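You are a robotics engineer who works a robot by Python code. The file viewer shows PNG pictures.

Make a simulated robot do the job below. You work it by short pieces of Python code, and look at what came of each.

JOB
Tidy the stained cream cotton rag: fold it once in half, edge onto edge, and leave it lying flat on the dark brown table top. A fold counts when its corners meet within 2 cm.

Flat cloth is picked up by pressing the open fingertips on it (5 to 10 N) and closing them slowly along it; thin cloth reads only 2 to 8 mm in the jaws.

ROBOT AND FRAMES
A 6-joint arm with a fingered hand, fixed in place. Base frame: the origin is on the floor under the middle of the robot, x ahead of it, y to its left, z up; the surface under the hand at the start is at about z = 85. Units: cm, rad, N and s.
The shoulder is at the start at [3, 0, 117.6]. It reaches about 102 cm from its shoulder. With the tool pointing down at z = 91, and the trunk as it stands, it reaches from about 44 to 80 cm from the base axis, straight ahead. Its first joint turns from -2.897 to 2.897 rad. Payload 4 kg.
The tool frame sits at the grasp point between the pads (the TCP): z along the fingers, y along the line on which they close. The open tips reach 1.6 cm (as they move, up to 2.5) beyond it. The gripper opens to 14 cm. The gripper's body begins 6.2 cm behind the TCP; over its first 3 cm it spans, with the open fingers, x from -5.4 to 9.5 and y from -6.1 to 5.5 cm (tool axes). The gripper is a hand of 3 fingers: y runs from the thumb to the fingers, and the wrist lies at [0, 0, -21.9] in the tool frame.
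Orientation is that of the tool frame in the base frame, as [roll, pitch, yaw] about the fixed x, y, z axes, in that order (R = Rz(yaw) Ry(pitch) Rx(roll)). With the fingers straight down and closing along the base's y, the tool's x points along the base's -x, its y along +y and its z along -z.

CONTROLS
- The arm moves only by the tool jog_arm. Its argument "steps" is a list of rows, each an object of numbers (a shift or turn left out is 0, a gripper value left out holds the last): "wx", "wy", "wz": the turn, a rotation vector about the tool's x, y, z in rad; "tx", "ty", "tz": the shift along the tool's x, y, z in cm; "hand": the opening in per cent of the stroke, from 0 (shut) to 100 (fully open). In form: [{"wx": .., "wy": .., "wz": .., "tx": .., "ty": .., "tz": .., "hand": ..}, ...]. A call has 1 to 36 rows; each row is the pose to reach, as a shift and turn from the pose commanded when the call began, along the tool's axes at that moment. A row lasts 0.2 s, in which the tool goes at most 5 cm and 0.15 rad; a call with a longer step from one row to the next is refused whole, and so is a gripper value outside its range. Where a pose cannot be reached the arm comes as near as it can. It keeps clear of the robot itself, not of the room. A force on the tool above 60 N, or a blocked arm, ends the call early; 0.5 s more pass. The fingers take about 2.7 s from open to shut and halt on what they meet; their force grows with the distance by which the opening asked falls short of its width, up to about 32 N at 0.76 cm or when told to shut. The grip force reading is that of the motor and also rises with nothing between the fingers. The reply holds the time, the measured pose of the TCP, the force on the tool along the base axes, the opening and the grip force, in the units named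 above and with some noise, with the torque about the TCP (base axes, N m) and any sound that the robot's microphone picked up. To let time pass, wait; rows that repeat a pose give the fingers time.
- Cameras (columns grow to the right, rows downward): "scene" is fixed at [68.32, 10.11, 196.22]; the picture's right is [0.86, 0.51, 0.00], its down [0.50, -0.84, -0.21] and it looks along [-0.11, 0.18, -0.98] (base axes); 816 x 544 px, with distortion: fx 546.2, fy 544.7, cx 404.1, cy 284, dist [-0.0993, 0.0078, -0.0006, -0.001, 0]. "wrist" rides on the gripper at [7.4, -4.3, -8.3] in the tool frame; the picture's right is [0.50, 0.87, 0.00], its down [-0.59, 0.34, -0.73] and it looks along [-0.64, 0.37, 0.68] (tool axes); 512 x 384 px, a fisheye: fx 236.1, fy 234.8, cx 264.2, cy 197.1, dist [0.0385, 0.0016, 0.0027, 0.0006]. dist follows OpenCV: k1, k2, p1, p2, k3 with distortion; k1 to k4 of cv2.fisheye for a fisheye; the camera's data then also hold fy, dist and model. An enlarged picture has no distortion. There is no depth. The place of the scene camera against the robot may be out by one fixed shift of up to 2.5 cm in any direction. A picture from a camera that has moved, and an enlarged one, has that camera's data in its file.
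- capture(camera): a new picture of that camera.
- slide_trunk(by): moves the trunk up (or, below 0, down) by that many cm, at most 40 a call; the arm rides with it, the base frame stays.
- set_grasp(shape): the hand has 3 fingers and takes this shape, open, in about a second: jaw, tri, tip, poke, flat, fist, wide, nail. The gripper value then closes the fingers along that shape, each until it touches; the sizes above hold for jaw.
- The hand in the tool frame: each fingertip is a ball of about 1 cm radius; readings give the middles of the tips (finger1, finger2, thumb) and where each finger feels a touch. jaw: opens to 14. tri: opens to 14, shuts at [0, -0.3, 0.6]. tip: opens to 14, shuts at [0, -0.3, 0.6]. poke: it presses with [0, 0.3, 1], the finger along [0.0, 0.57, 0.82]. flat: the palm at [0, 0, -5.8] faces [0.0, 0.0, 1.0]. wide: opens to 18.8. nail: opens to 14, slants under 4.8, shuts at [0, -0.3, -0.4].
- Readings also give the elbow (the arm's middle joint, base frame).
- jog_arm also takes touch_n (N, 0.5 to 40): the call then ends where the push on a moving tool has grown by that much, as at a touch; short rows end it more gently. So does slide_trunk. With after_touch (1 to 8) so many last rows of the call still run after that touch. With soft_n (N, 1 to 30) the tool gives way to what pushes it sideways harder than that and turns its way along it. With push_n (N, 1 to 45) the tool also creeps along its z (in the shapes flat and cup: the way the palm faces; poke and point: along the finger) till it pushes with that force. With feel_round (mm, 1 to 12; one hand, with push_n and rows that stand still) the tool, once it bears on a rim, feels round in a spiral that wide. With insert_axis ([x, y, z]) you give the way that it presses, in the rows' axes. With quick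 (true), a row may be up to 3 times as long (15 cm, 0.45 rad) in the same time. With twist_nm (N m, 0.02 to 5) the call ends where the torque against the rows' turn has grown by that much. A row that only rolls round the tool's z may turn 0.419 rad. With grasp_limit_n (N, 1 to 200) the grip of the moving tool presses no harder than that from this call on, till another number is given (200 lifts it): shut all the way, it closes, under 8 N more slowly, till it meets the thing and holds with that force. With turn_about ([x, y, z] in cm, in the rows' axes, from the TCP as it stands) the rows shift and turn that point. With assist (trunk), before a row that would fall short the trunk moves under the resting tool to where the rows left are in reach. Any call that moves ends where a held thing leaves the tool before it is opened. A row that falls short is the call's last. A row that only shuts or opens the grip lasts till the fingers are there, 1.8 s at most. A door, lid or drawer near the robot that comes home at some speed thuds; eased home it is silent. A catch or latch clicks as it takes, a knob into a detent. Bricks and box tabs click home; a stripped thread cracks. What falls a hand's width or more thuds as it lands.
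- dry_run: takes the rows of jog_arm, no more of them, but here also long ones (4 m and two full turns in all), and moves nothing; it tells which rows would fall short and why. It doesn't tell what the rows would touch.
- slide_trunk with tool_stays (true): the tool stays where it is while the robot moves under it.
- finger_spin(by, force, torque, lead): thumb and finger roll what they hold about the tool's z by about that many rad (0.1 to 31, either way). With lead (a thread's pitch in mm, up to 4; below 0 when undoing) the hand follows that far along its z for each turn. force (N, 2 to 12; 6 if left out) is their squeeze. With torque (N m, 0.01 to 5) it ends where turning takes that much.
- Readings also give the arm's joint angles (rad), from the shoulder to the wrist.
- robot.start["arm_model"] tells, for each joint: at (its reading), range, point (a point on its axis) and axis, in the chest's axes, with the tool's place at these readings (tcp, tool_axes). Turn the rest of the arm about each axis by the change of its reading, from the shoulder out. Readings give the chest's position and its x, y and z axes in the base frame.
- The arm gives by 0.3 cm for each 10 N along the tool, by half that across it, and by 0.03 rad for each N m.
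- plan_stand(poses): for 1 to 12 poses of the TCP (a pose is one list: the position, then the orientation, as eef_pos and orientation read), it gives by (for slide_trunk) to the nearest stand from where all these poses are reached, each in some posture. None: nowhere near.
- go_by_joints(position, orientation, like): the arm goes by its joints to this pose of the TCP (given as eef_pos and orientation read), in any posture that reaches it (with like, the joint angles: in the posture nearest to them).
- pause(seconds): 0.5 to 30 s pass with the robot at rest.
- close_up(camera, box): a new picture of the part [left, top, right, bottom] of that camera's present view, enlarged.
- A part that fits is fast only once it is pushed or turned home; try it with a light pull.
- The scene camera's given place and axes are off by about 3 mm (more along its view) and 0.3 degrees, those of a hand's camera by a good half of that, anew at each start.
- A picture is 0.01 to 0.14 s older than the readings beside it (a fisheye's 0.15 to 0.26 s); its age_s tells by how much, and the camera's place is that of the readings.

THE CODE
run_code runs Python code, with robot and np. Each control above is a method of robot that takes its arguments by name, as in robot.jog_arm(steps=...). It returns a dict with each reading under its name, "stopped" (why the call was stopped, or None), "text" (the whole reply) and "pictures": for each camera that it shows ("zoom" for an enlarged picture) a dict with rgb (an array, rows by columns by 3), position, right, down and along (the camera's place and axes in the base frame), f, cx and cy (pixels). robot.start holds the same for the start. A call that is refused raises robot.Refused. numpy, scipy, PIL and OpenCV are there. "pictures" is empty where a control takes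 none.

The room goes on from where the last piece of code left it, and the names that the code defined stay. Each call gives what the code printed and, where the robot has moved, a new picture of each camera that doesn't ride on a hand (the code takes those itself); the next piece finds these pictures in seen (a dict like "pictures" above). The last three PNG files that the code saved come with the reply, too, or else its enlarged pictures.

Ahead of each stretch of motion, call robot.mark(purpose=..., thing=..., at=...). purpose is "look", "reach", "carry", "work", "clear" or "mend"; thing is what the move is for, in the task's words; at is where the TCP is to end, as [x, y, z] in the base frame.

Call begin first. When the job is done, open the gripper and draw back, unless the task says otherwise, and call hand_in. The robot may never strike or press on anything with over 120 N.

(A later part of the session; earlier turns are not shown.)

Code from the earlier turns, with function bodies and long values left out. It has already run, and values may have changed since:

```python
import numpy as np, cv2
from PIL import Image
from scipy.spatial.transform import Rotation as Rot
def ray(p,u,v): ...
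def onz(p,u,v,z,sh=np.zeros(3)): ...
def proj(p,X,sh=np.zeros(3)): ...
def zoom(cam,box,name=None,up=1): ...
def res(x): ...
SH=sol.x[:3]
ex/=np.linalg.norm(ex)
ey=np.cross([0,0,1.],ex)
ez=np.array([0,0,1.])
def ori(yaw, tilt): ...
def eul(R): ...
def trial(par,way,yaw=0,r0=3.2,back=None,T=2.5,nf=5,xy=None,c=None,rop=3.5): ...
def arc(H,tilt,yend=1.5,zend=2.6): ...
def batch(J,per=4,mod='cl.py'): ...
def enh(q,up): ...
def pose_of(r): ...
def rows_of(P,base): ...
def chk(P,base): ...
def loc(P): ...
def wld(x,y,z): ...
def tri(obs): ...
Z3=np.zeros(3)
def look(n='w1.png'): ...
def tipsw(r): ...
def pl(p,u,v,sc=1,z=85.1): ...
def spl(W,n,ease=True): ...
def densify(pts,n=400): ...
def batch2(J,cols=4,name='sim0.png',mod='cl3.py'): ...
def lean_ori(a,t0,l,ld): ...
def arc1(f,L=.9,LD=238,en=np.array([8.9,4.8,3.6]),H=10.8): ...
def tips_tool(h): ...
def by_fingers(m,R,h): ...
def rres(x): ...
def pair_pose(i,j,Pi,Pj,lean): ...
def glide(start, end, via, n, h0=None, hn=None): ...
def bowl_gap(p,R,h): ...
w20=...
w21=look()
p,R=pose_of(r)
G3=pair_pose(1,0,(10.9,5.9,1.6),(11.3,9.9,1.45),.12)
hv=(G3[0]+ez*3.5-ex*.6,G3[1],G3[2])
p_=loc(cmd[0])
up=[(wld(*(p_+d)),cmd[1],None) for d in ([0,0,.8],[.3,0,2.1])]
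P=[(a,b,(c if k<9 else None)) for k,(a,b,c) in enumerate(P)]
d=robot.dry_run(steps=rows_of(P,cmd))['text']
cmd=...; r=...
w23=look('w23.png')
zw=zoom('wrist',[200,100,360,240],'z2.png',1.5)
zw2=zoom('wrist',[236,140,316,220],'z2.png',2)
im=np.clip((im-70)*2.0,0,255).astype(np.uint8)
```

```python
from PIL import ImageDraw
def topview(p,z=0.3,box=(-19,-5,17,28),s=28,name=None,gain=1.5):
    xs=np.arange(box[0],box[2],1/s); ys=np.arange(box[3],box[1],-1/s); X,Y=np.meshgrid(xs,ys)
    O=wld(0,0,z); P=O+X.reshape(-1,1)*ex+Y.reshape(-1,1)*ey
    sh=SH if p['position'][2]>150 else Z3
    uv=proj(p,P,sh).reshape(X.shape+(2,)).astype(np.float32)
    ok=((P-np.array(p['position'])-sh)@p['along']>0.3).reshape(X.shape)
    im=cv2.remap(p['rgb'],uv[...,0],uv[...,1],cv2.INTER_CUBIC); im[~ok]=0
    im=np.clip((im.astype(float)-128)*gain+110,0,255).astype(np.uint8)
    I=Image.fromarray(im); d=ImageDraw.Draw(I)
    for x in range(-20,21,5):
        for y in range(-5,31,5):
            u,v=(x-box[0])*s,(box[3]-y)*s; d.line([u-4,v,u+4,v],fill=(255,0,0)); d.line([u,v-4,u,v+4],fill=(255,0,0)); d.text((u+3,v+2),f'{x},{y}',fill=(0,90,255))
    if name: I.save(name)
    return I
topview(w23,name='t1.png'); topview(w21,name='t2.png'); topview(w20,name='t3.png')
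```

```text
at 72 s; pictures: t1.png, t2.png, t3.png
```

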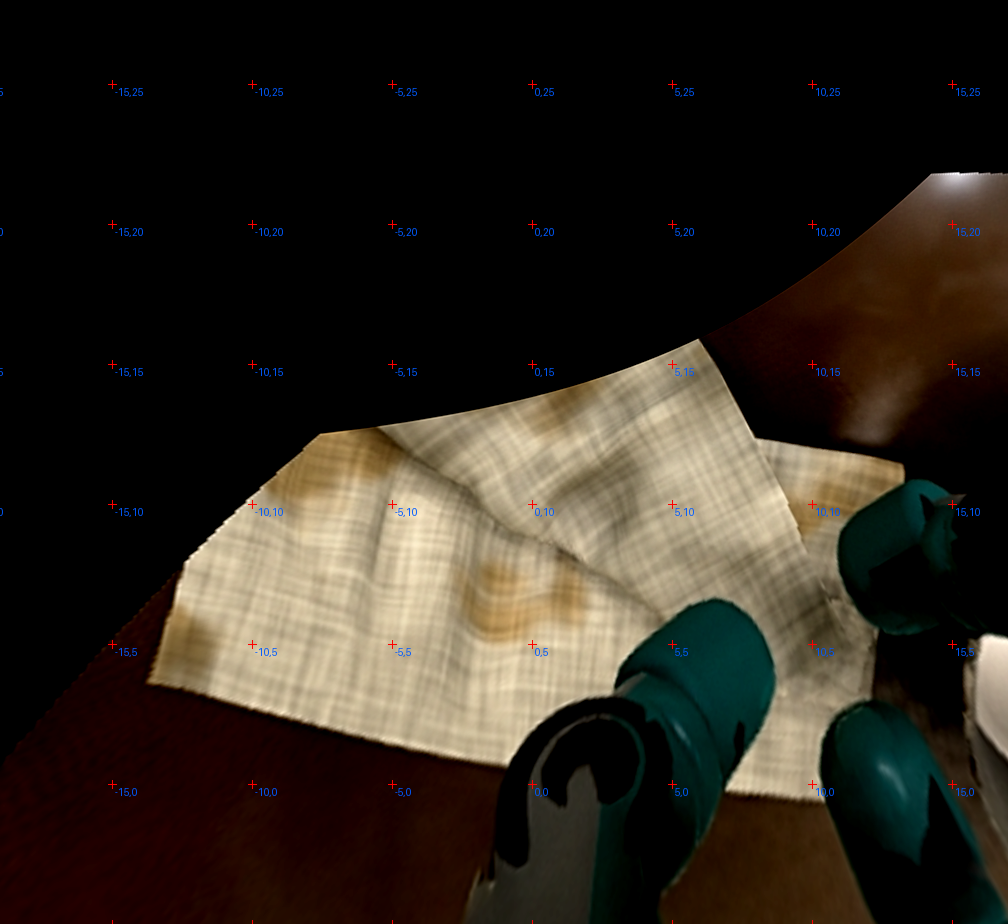

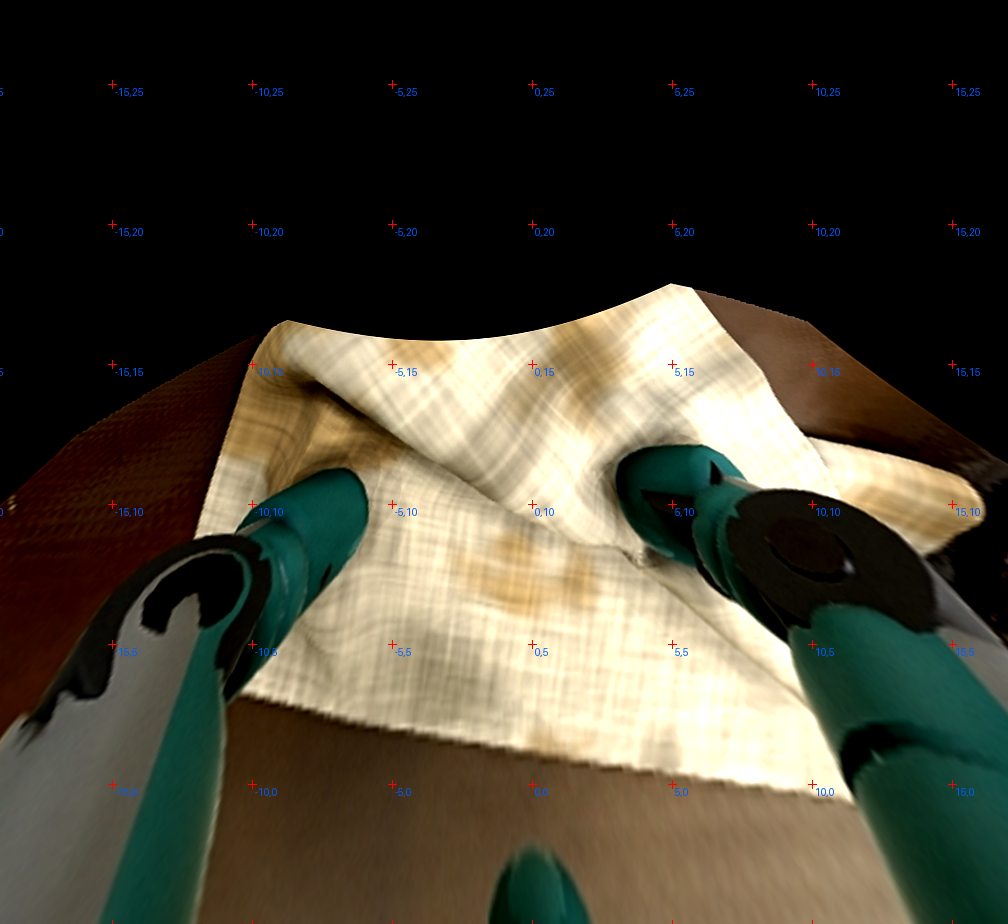

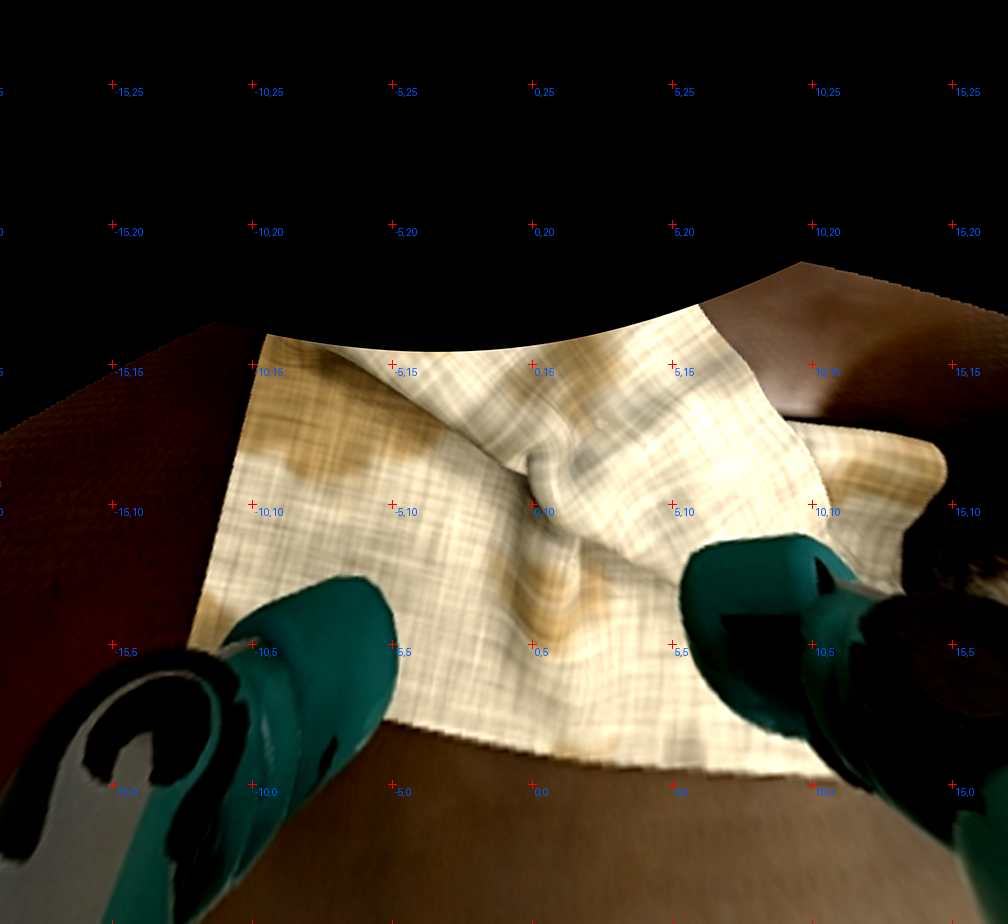

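```python
def dirv(d): return np.array([np.cos(np.radians(d)),np.sin(np.radians(d))])
Dp=np.array([0.06,24.1]); ed=-56
Po=Dp+0.95*dirv(ed)+1.1*dirv(ed-90); Pi_=Po+6.1*dirv(ed)
GD=pair_pose(2,1,(*Po,1.2),(*Pi_,1.2),.1)
print(loc(GD[0]).round(2),GD[2],loc(tips_tool(GD[2])@GD[1].T+GD[0]).round(2))
hov=(GD[0]+ez*2.8,GD[1],GD[2])
P=glide(cmd,hov,[(6.3,14.5,5.6)],7,h0=19)
print(chk(P,cmd))
d=robot.dry_run(steps=rows_of(P,cmd)); print(d['text'][:300])
robot.mark(purpose='reach',thing='stained cream cotton rag, far left corner',at=[round(float(v),1) for v in GD[0]])
r=robot.jog_arm(steps=rows_of(P,cmd)); cmd=(hov[0],hov[1]); print(r['stopped'],tipsw(r).round(2),r['force'] if 'force' in r else r.keys())
w24=look('w24.png'); topview(w24,z=0.15,box=(-14,5,14,30),s=34,name='t1.png')
zs=zoom('scene',[280,120,480,300],'z1.png',1.5)
```

```text
[ 2.79 21.12  1.95] 36.02623774366739 [[ 5.74 23.11  1.73]
 [ 3.09 17.64  1.2 ]
 [-0.32 22.7   1.2 ]]
(np.float64(2.6104753754197345), 0.0688427897212868)
every row is in reach
fingertips at the last pose, as now bent (base frame): [[46.9, 51.7, 89.4], [45.7, 48.1, 89.1], [43.1, 51.0, 89.1]]
None [[ 5.78 23.26  4.5 ]
 [ 3.06 17.73  3.97]
 [-0.44 22.91  3.87]] [-0.2, -0.3, -0.3]
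at 74 s; pictures: scene, w24.png, t1.png, z1.png
```

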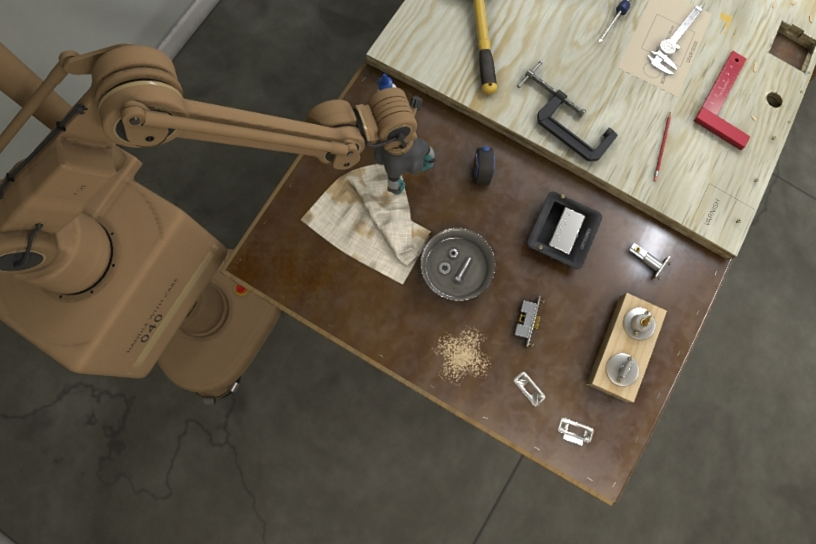

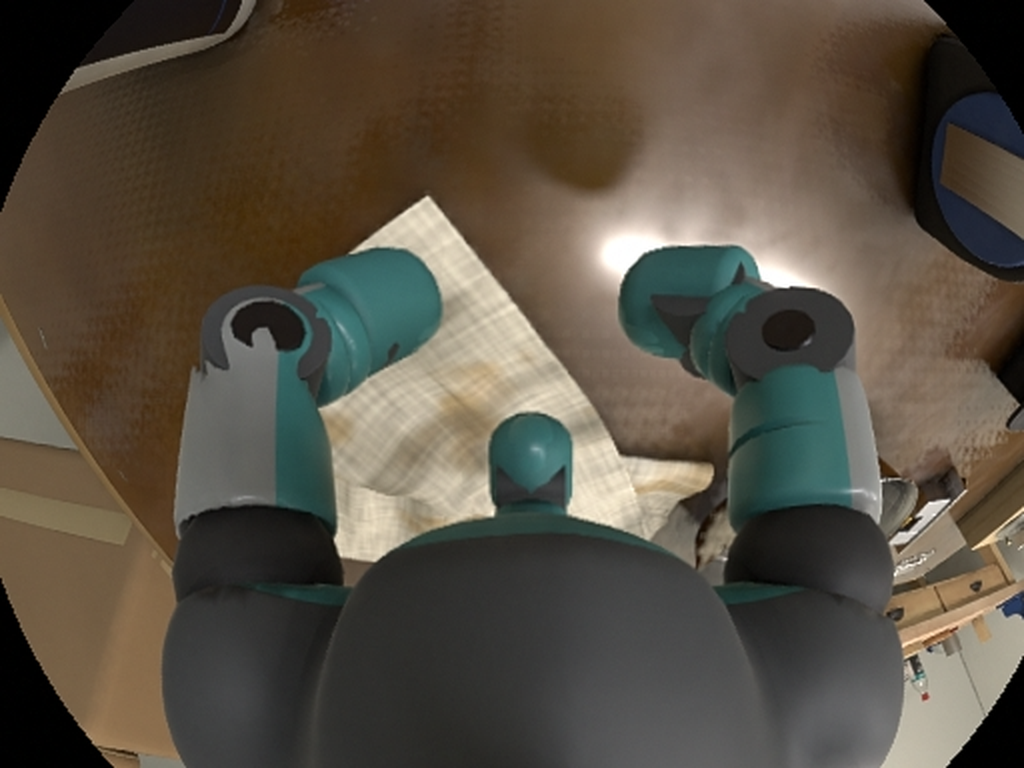

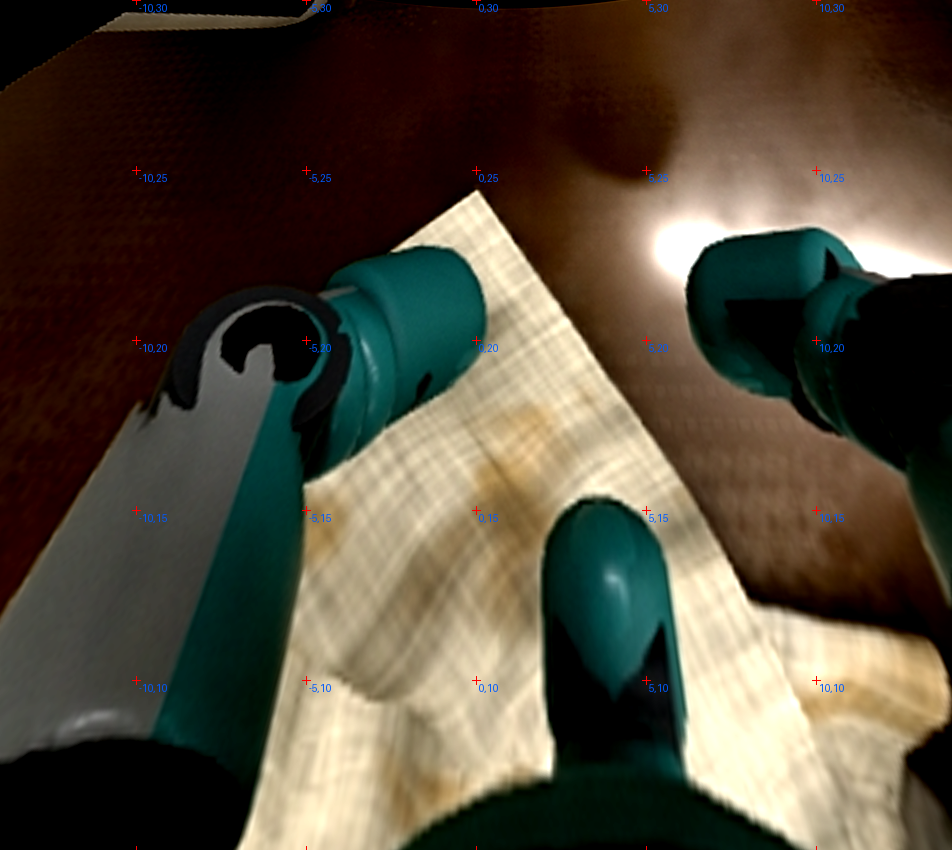

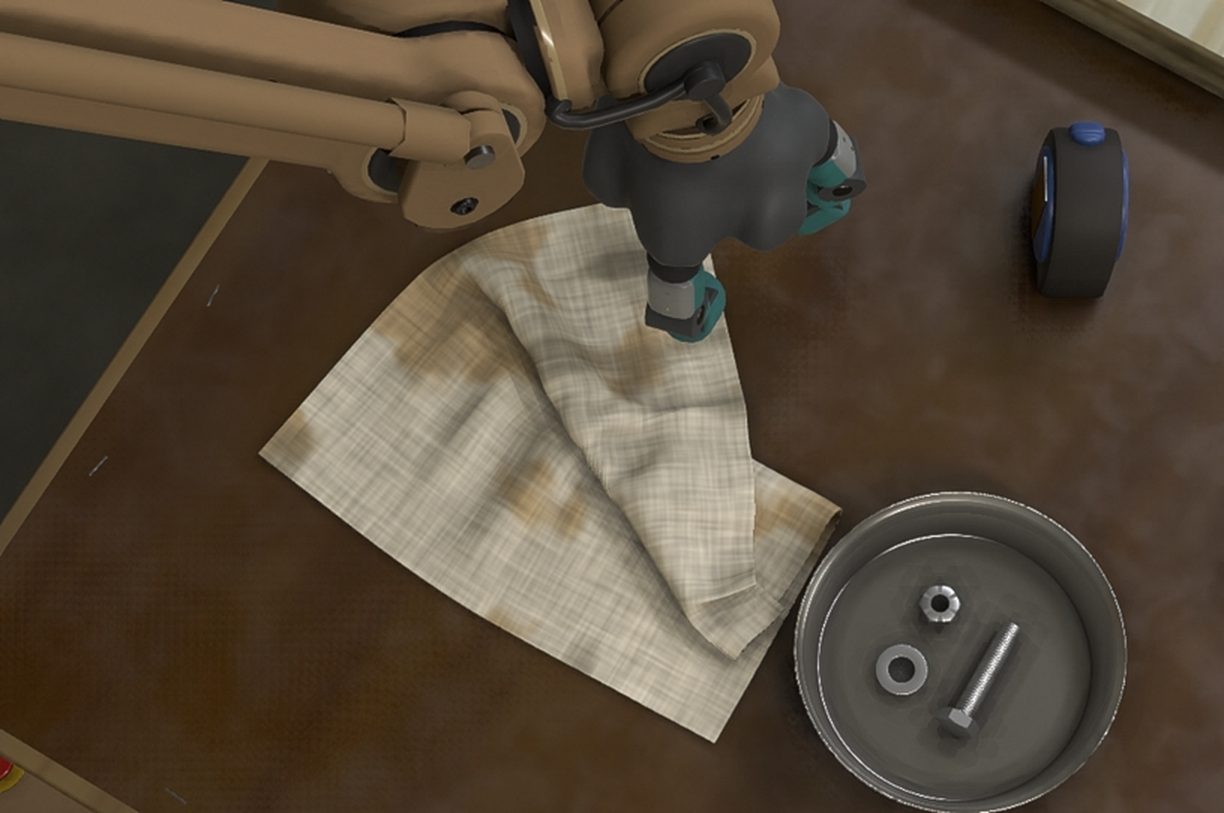

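```python
zsA=zoom('scene',[300,150,440,290],'z1.png',1.6)
topview(zsA,z=0.3,name='t1.png',gain=1.8)
for n,(u,v) in dict(D=(428,196),e1=(510,297),e2=(580,390),s1=(355,248)).items(): print(n,pl(w24,u,v,2,85.1).round(2))
zc=zoom('scene',[385,235,425,275],'z2.png',1.4)
```

```text
D [ 0.04 24.37  0.1 ]
e1 [ 2.56 20.86  0.1 ]
e2 [ 5.52 16.54  0.1 ]
s1 [-2.29 22.74  0.1 ]
at 74 s; pictures: z1.png, t1.png, z2.png
```

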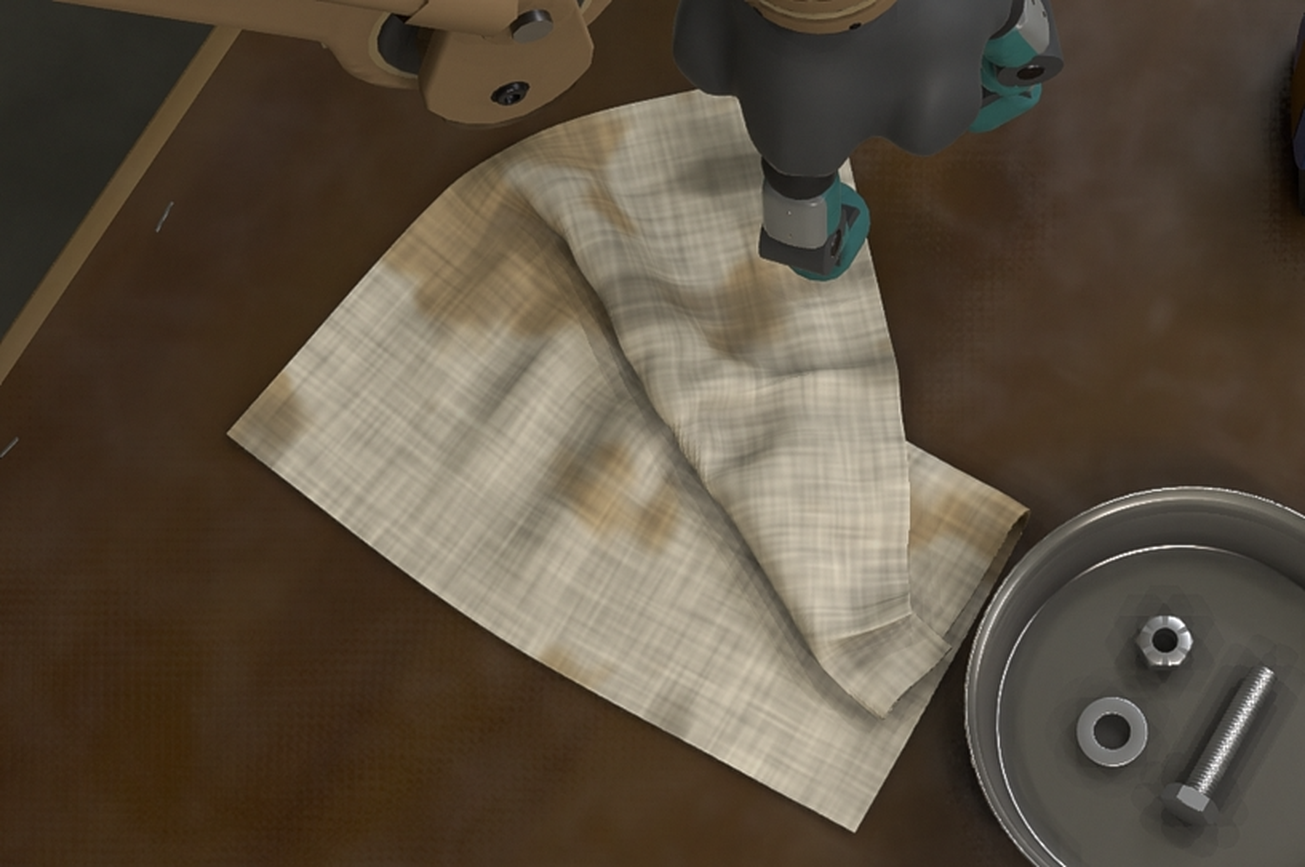

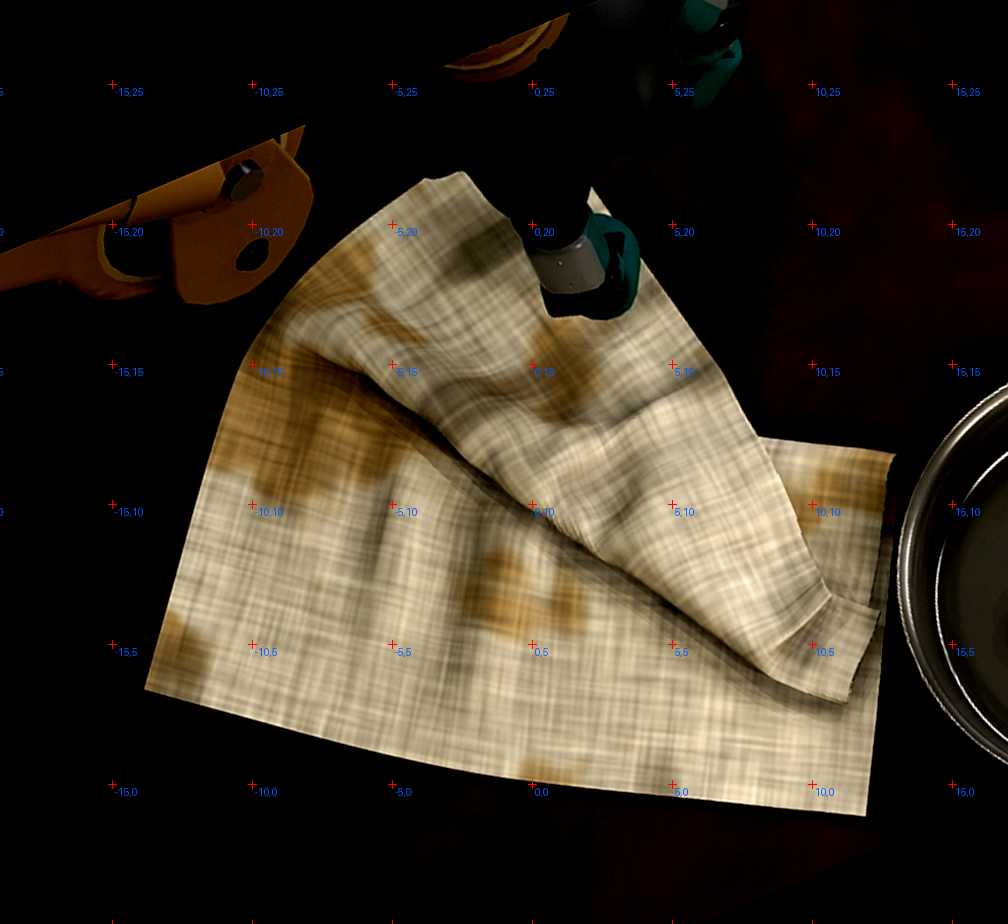

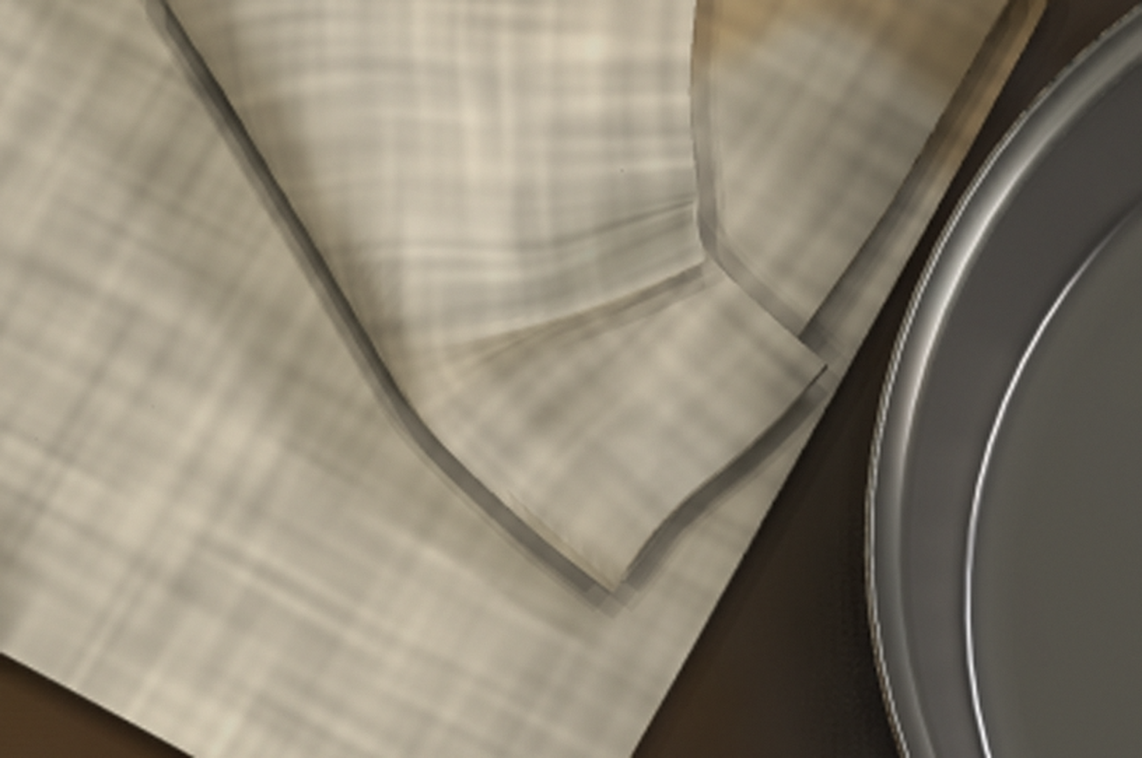

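```python
Dp=np.array([0.05,24.38]); ed=-55
Po=Dp+1.05*dirv(ed)+1.05*dirv(ed-90); Pi_=Po+6.1*dirv(ed)
GD=pair_pose(2,1,(*Po,1.2),(*Pi_,1.2),.1)
# measured offset of the tips at the hover against the commanded pose
off=(tipsw(r)-loc(tips_tool(GD[2])@cmd[1].T+cmd[0]))[1:].mean(0); print('off',off.round(2))
g0=GD[0]-(off[0]*ex+off[1]*ey)*.6
P=[(g0+ez*z,GD[1],GD[2]) for z in (1.8,1.1,.7,.4,.15,-.1,-.35,-.6)]
r=robot.jog_arm(steps=rows_of(P,cmd),touch_n=4); print(r['stopped'],r['force'],tipsw(r).round(2),[k for k in r if k not in('text','pictures')])
p,R=pose_of(r); cmd=(p+R[:,2]*.15,R); print(r['text'][-900:])
```

```text
off [-0.07  0.15 -0.08]
stopped in row 7: the force on the tool changed by as much as was asked; the commanded pose now lies on the row's line, as far along as the tool got [-0.1, 0.7, 0.4] [[ 5.89 23.42  1.89]
 [ 3.26 17.86  1.34]
 [-0.31 22.91  1.25]] ['stopped', 'time_s', 'eef_pos', 'orientation', 'force', 'wrist_torque', 'finger_gap', 'gripper_force', 'shape', 'fingertips', 'joint angles', 'elbow', "joints allow a turn about the tool's z of", 'trunk travel left (down, up)', 'chest position', 'chest axes', 'stopped in row 7']
time_s: 76.3
eef_pos: [45.33, 50.47, 86.99]
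orientation: [3.085, -0.084, 1.276]
force: [-0.1, 0.7, 0.4]
wrist_torque: [0.01, 0.06, -0.01]
finger_gap: 5.15
gripper_force: 0.0
shape: jaw
fingertips: [[3.08, 1.82, 0.46], [-3.1, 1.77, 0.49], [-0.03, -3.6, 0.54]]
joint angles: [-0.878, 1.08, 0.0, 2.445, -0.019, 1.471, 1.176]
elbow: [23.54, 24.45, 134.78]
joints allow a turn about the tool's z of: [1.745, -4.189]
trunk travel left (down, up): [-17.5, 41.5]
chest position: [0.04, -0.0, 117.44]
chest axes: [[1.0, 0.0, -0.0002], [0.0, 1.0, -0.0003], [0.0002, 0.0003, 1.0]]
stopped in row 7: the force on the tool changed by as much as was asked; the commanded pose now lies on the row's line, as far along as the tool got
at 76 s; pictures: scene
```

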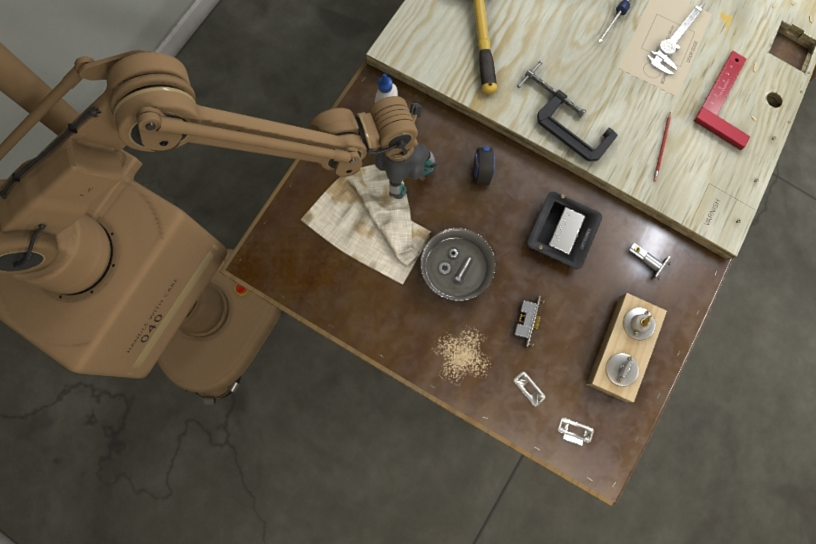

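```python
ua=dirv(ed)[0]*ex+dirv(ed)[1]*ey; ui=dirv(ed-90)[0]*ex+dirv(ed-90)[1]*ey
hs=[36,36]+list(np.arange(33.5,13,-2.5))
P=[(cmd[0]+(36-h)*(0.07*ua+0.038*ui),cmd[1],float(h)) for h in hs]
r=robot.jog_arm(steps=rows_of(P,cmd),push_n=7); print(r['stopped'],r['force'],tipsw(r).round(2),r['finger_gap'])
p,R=pose_of(r); cmd=(p+R[:,2]*.2,R)
w25=look('w25.png'); zw=zoom('wrist',[180,100,340,240],'z2.png',1.6)
zs=zoom('scene',[300,150,440,290],'z1.png',1.4)
```

```text
None [0.1, -0.2, -0.3] [[ 4.3  20.26  1.8 ]
 [ 3.45 18.28  1.6 ]
 [ 1.8  20.36  1.26]] 2.74
at 79 s; pictures: scene, w25.png, z2.png, z1.png
```

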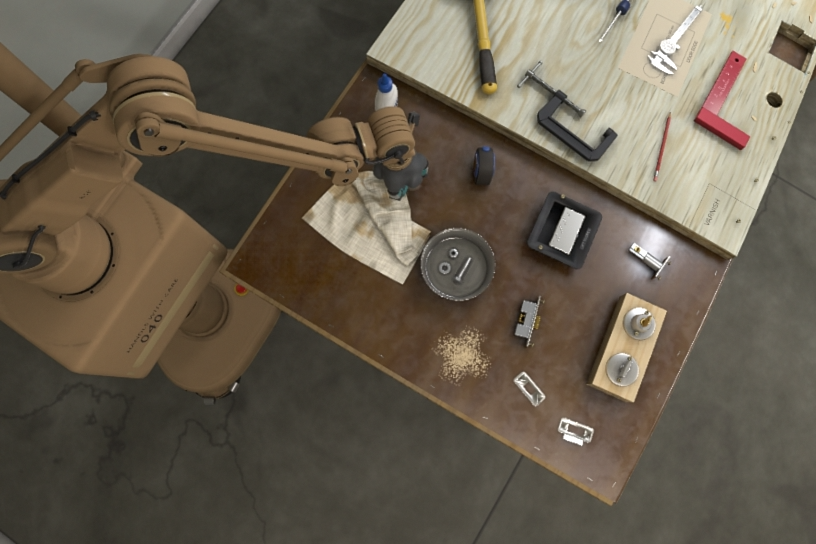

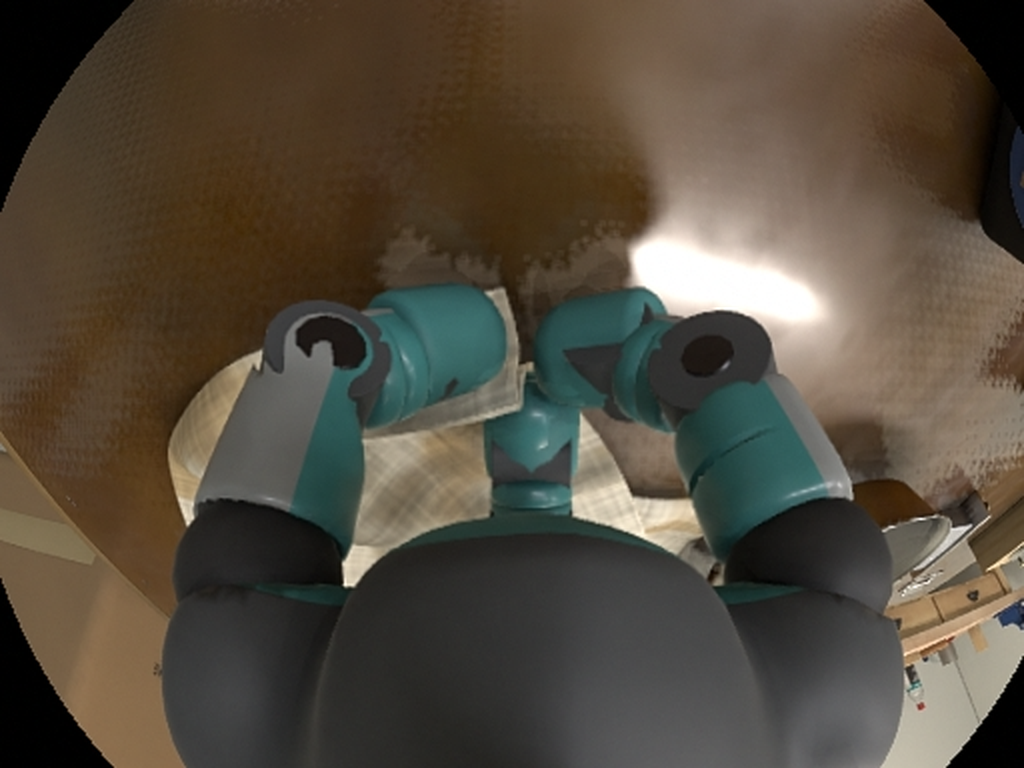

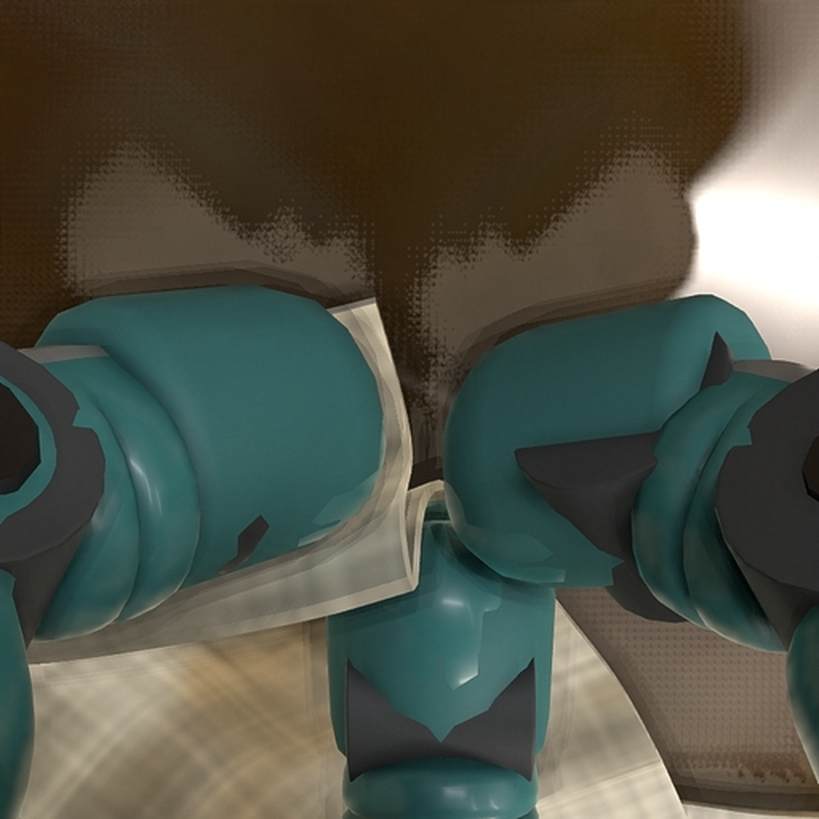

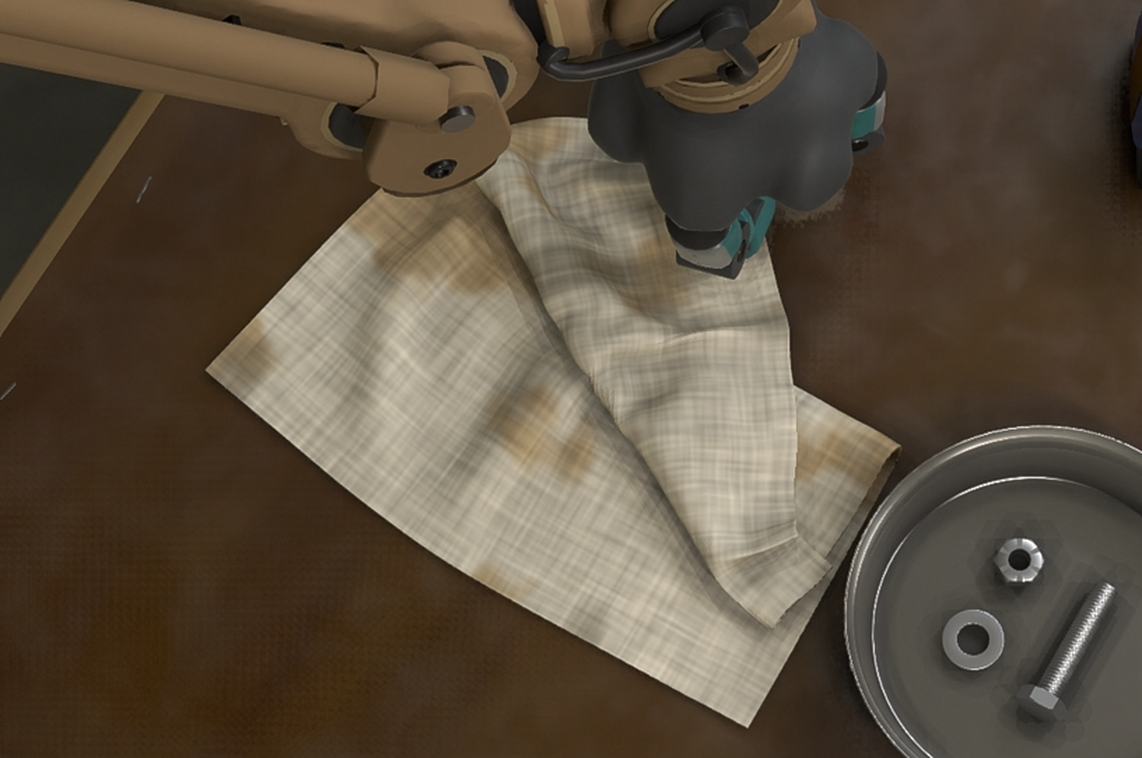

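```python
P=[(cmd[0]+min(13.5-h,4)*(0.06*ua+0.035*ui),cmd[1],float(h)) for h in (11,8,4,0,0)]
r=robot.jog_arm(steps=rows_of(P,cmd),push_n=5,grasp_limit_n=10); print(r['stopped'],r['force'],tipsw(r).round(2),r['finger_gap'],r['gripper_force'])
p,R=pose_of(r); cmd=(p+R[:,2]*.1,R); print(r['text'][-700:])
w26=look('w26.png'); zw=zoom('wrist',[180,100,340,240],'z2.png',1.6)
zsB=zoom('scene',[300,150,440,290]); topview(zsB,z=0.3,name='t1.png',gain=1.8)
```

```text
None [-0.9, 0.3, 4.7] [[ 4.22 20.04  1.62]
 [ 3.46 18.24  1.46]
 [ 1.86 20.06  1.25]] 2.57 9.9
time_s: 80.3
eef_pos: [45.96, 48.51, 86.43]
orientation: [3.087, -0.083, 1.275]
force: [-0.9, 0.3, 4.7]
mean force: [-0.7, 0.69, 4.24]
wrist_torque: [0.01, 0.07, -0.01]
finger_gap: 2.57
gripper_force: 9.9
shape: jaw
fingertips: [[1.03, 0.58, -0.07], [-0.93, 0.65, -0.07], [0.03, -1.58, 0.1]]
joint angles: [-0.852, 1.077, 0.0, 2.484, -0.016, 1.471, 1.15]
elbow: [24.28, 24.28, 134.71]
joints allow a turn about the tool's z of: [1.745, -4.014]
trunk travel left (down, up): [-17.5, 41.5]
chest position: [0.01, -0.02, 117.44]
chest axes: [[1.0, 0.0, 0.0001], [0.0, 1.0, -0.0001], [-0.0001, 0.0001, 1.0]]
at 80 s; pictures: scene, w26.png, z2.png, t1.png
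```

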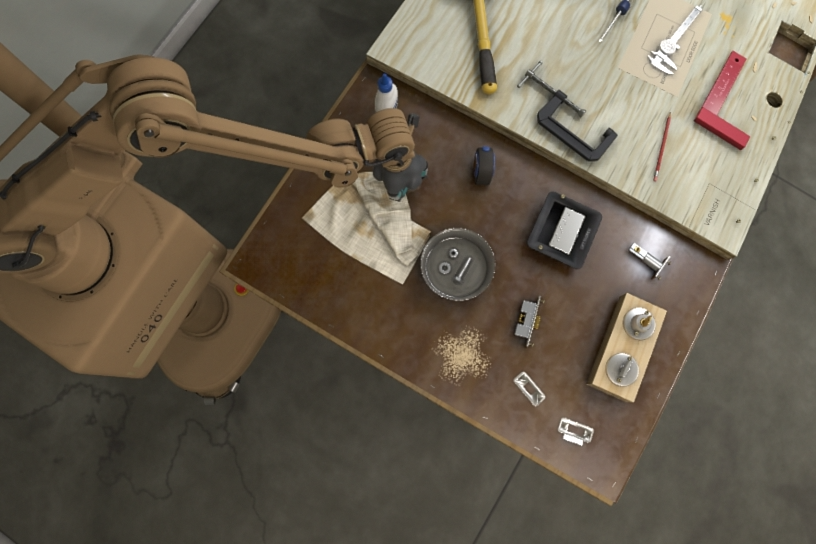

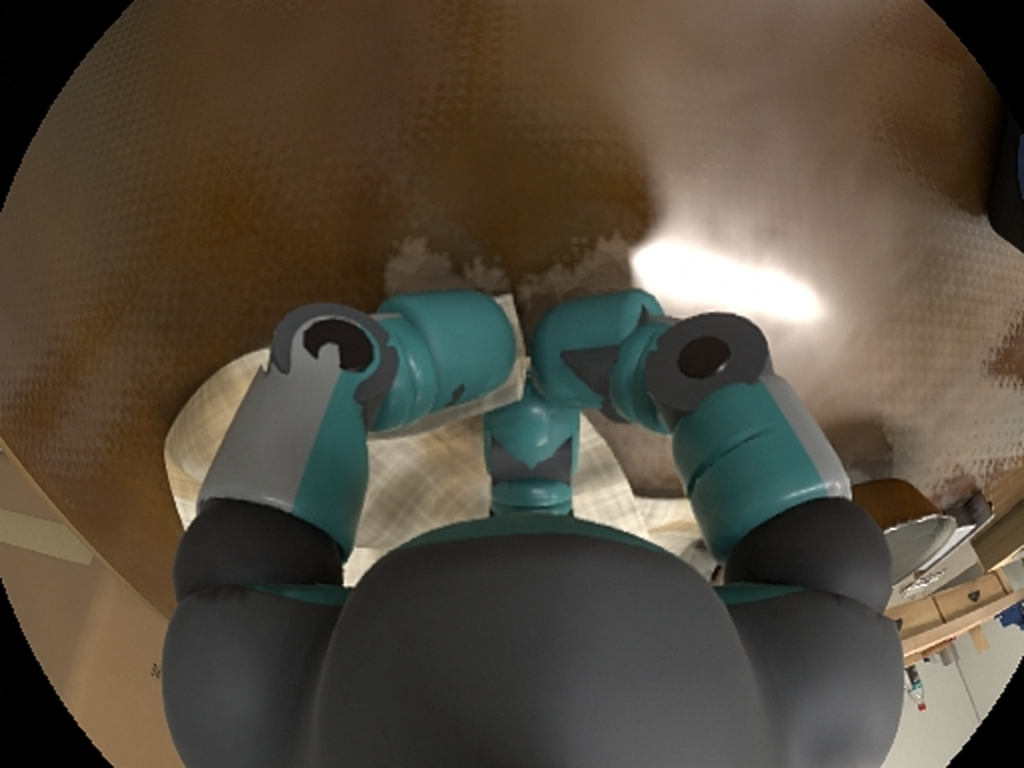

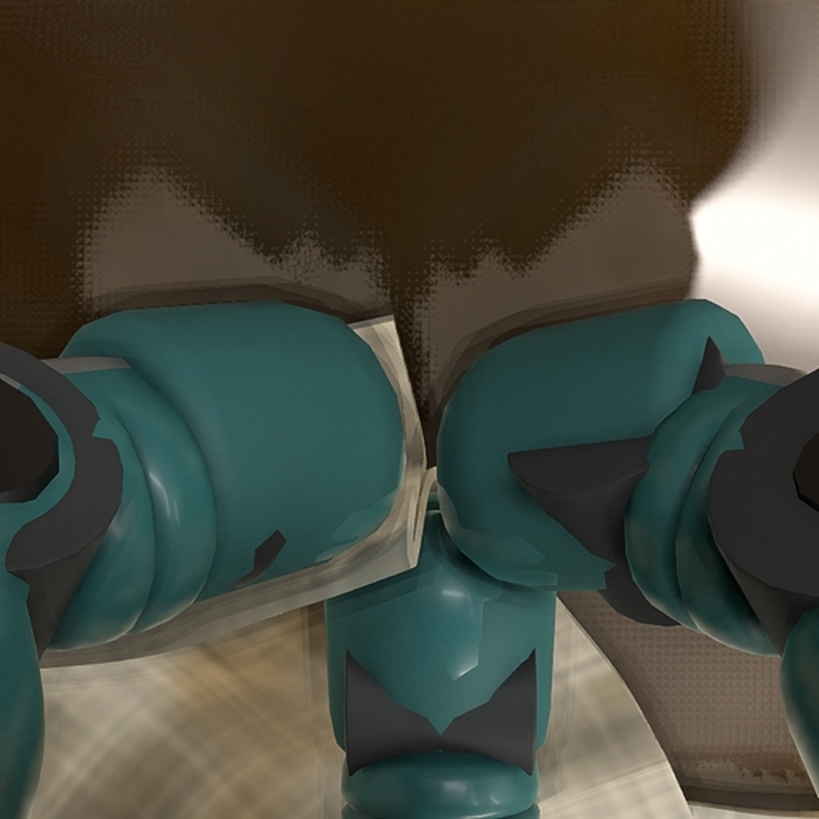

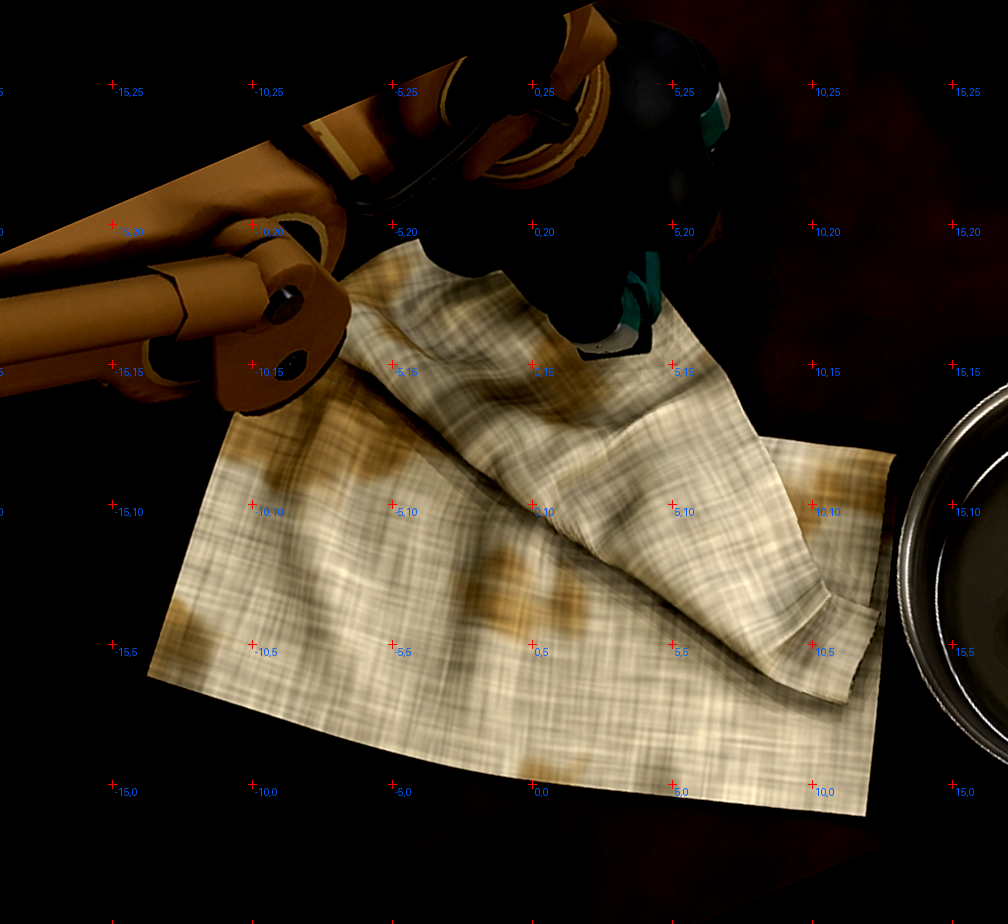

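```python
Q0=tipsw(r)[1:].mean(0); p,R=pose_of(r); qt=R.T@(wld(*Q0)-p); R0=cmd[1].copy()
Oh=np.array([-9,16.5]); nn=np.array([.552,.834]); tt=np.array([.834,-.552])
def stz(s,t,z): return [*(Oh+s*nn+t*tt),z]
W=[list(Q0)+[0],stz(8.1,8.2,3.8)+[1],stz(6.2,8.1,6.1)+[6],stz(3.2,7.9,7.3)+[15],stz(0,7.7,7.2)+[25],stz(-2.4,7.5,6.0)+[33],stz(-3.9,7.4,4.4)+[37]]
S=spl(W,18); P=[]
for q in S:
    Rk=Rot.from_rotvec(ez*np.radians(q[3])).as_matrix()@R0; P.append((wld(*q[:3])-Rk@qt,Rk,0.))
print(chk(P,cmd)); print(robot.dry_run(steps=rows_of(P,cmd))['text'][:80])
robot.mark(purpose='work',thing='stained cream cotton rag, far left corner onto the near left corner',at=[round(float(v),1) for v in wld(-6,8,1.4)])
r=robot.jog_arm(steps=rows_of(P,cmd)); cmd=P[-1][:2]; print(r['stopped'],r['force'],tipsw(r).round(2),r['finger_gap'],r['gripper_force'])
w27=look('w27.png'); zs=zoom('scene',[290,150,450,300],'z1.png',1.5)
```

```text
(np.float64(1.1811152343463525), 0.06340702513881462)
every row is in reach
fingertips at the last pose, as now bent (base frame): [[3
stopped in row 6: the held thing left the tool; the commanded pose is now the measured one [0.2, 0.5, -0.1] [[ 4.31 19.86  3.44]
 [ 3.15 17.13  3.27]
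 [ 1.27 19.55  3.43]] 1.66 0.0
at 83 s; pictures: scene, w27.png, z1.png
```

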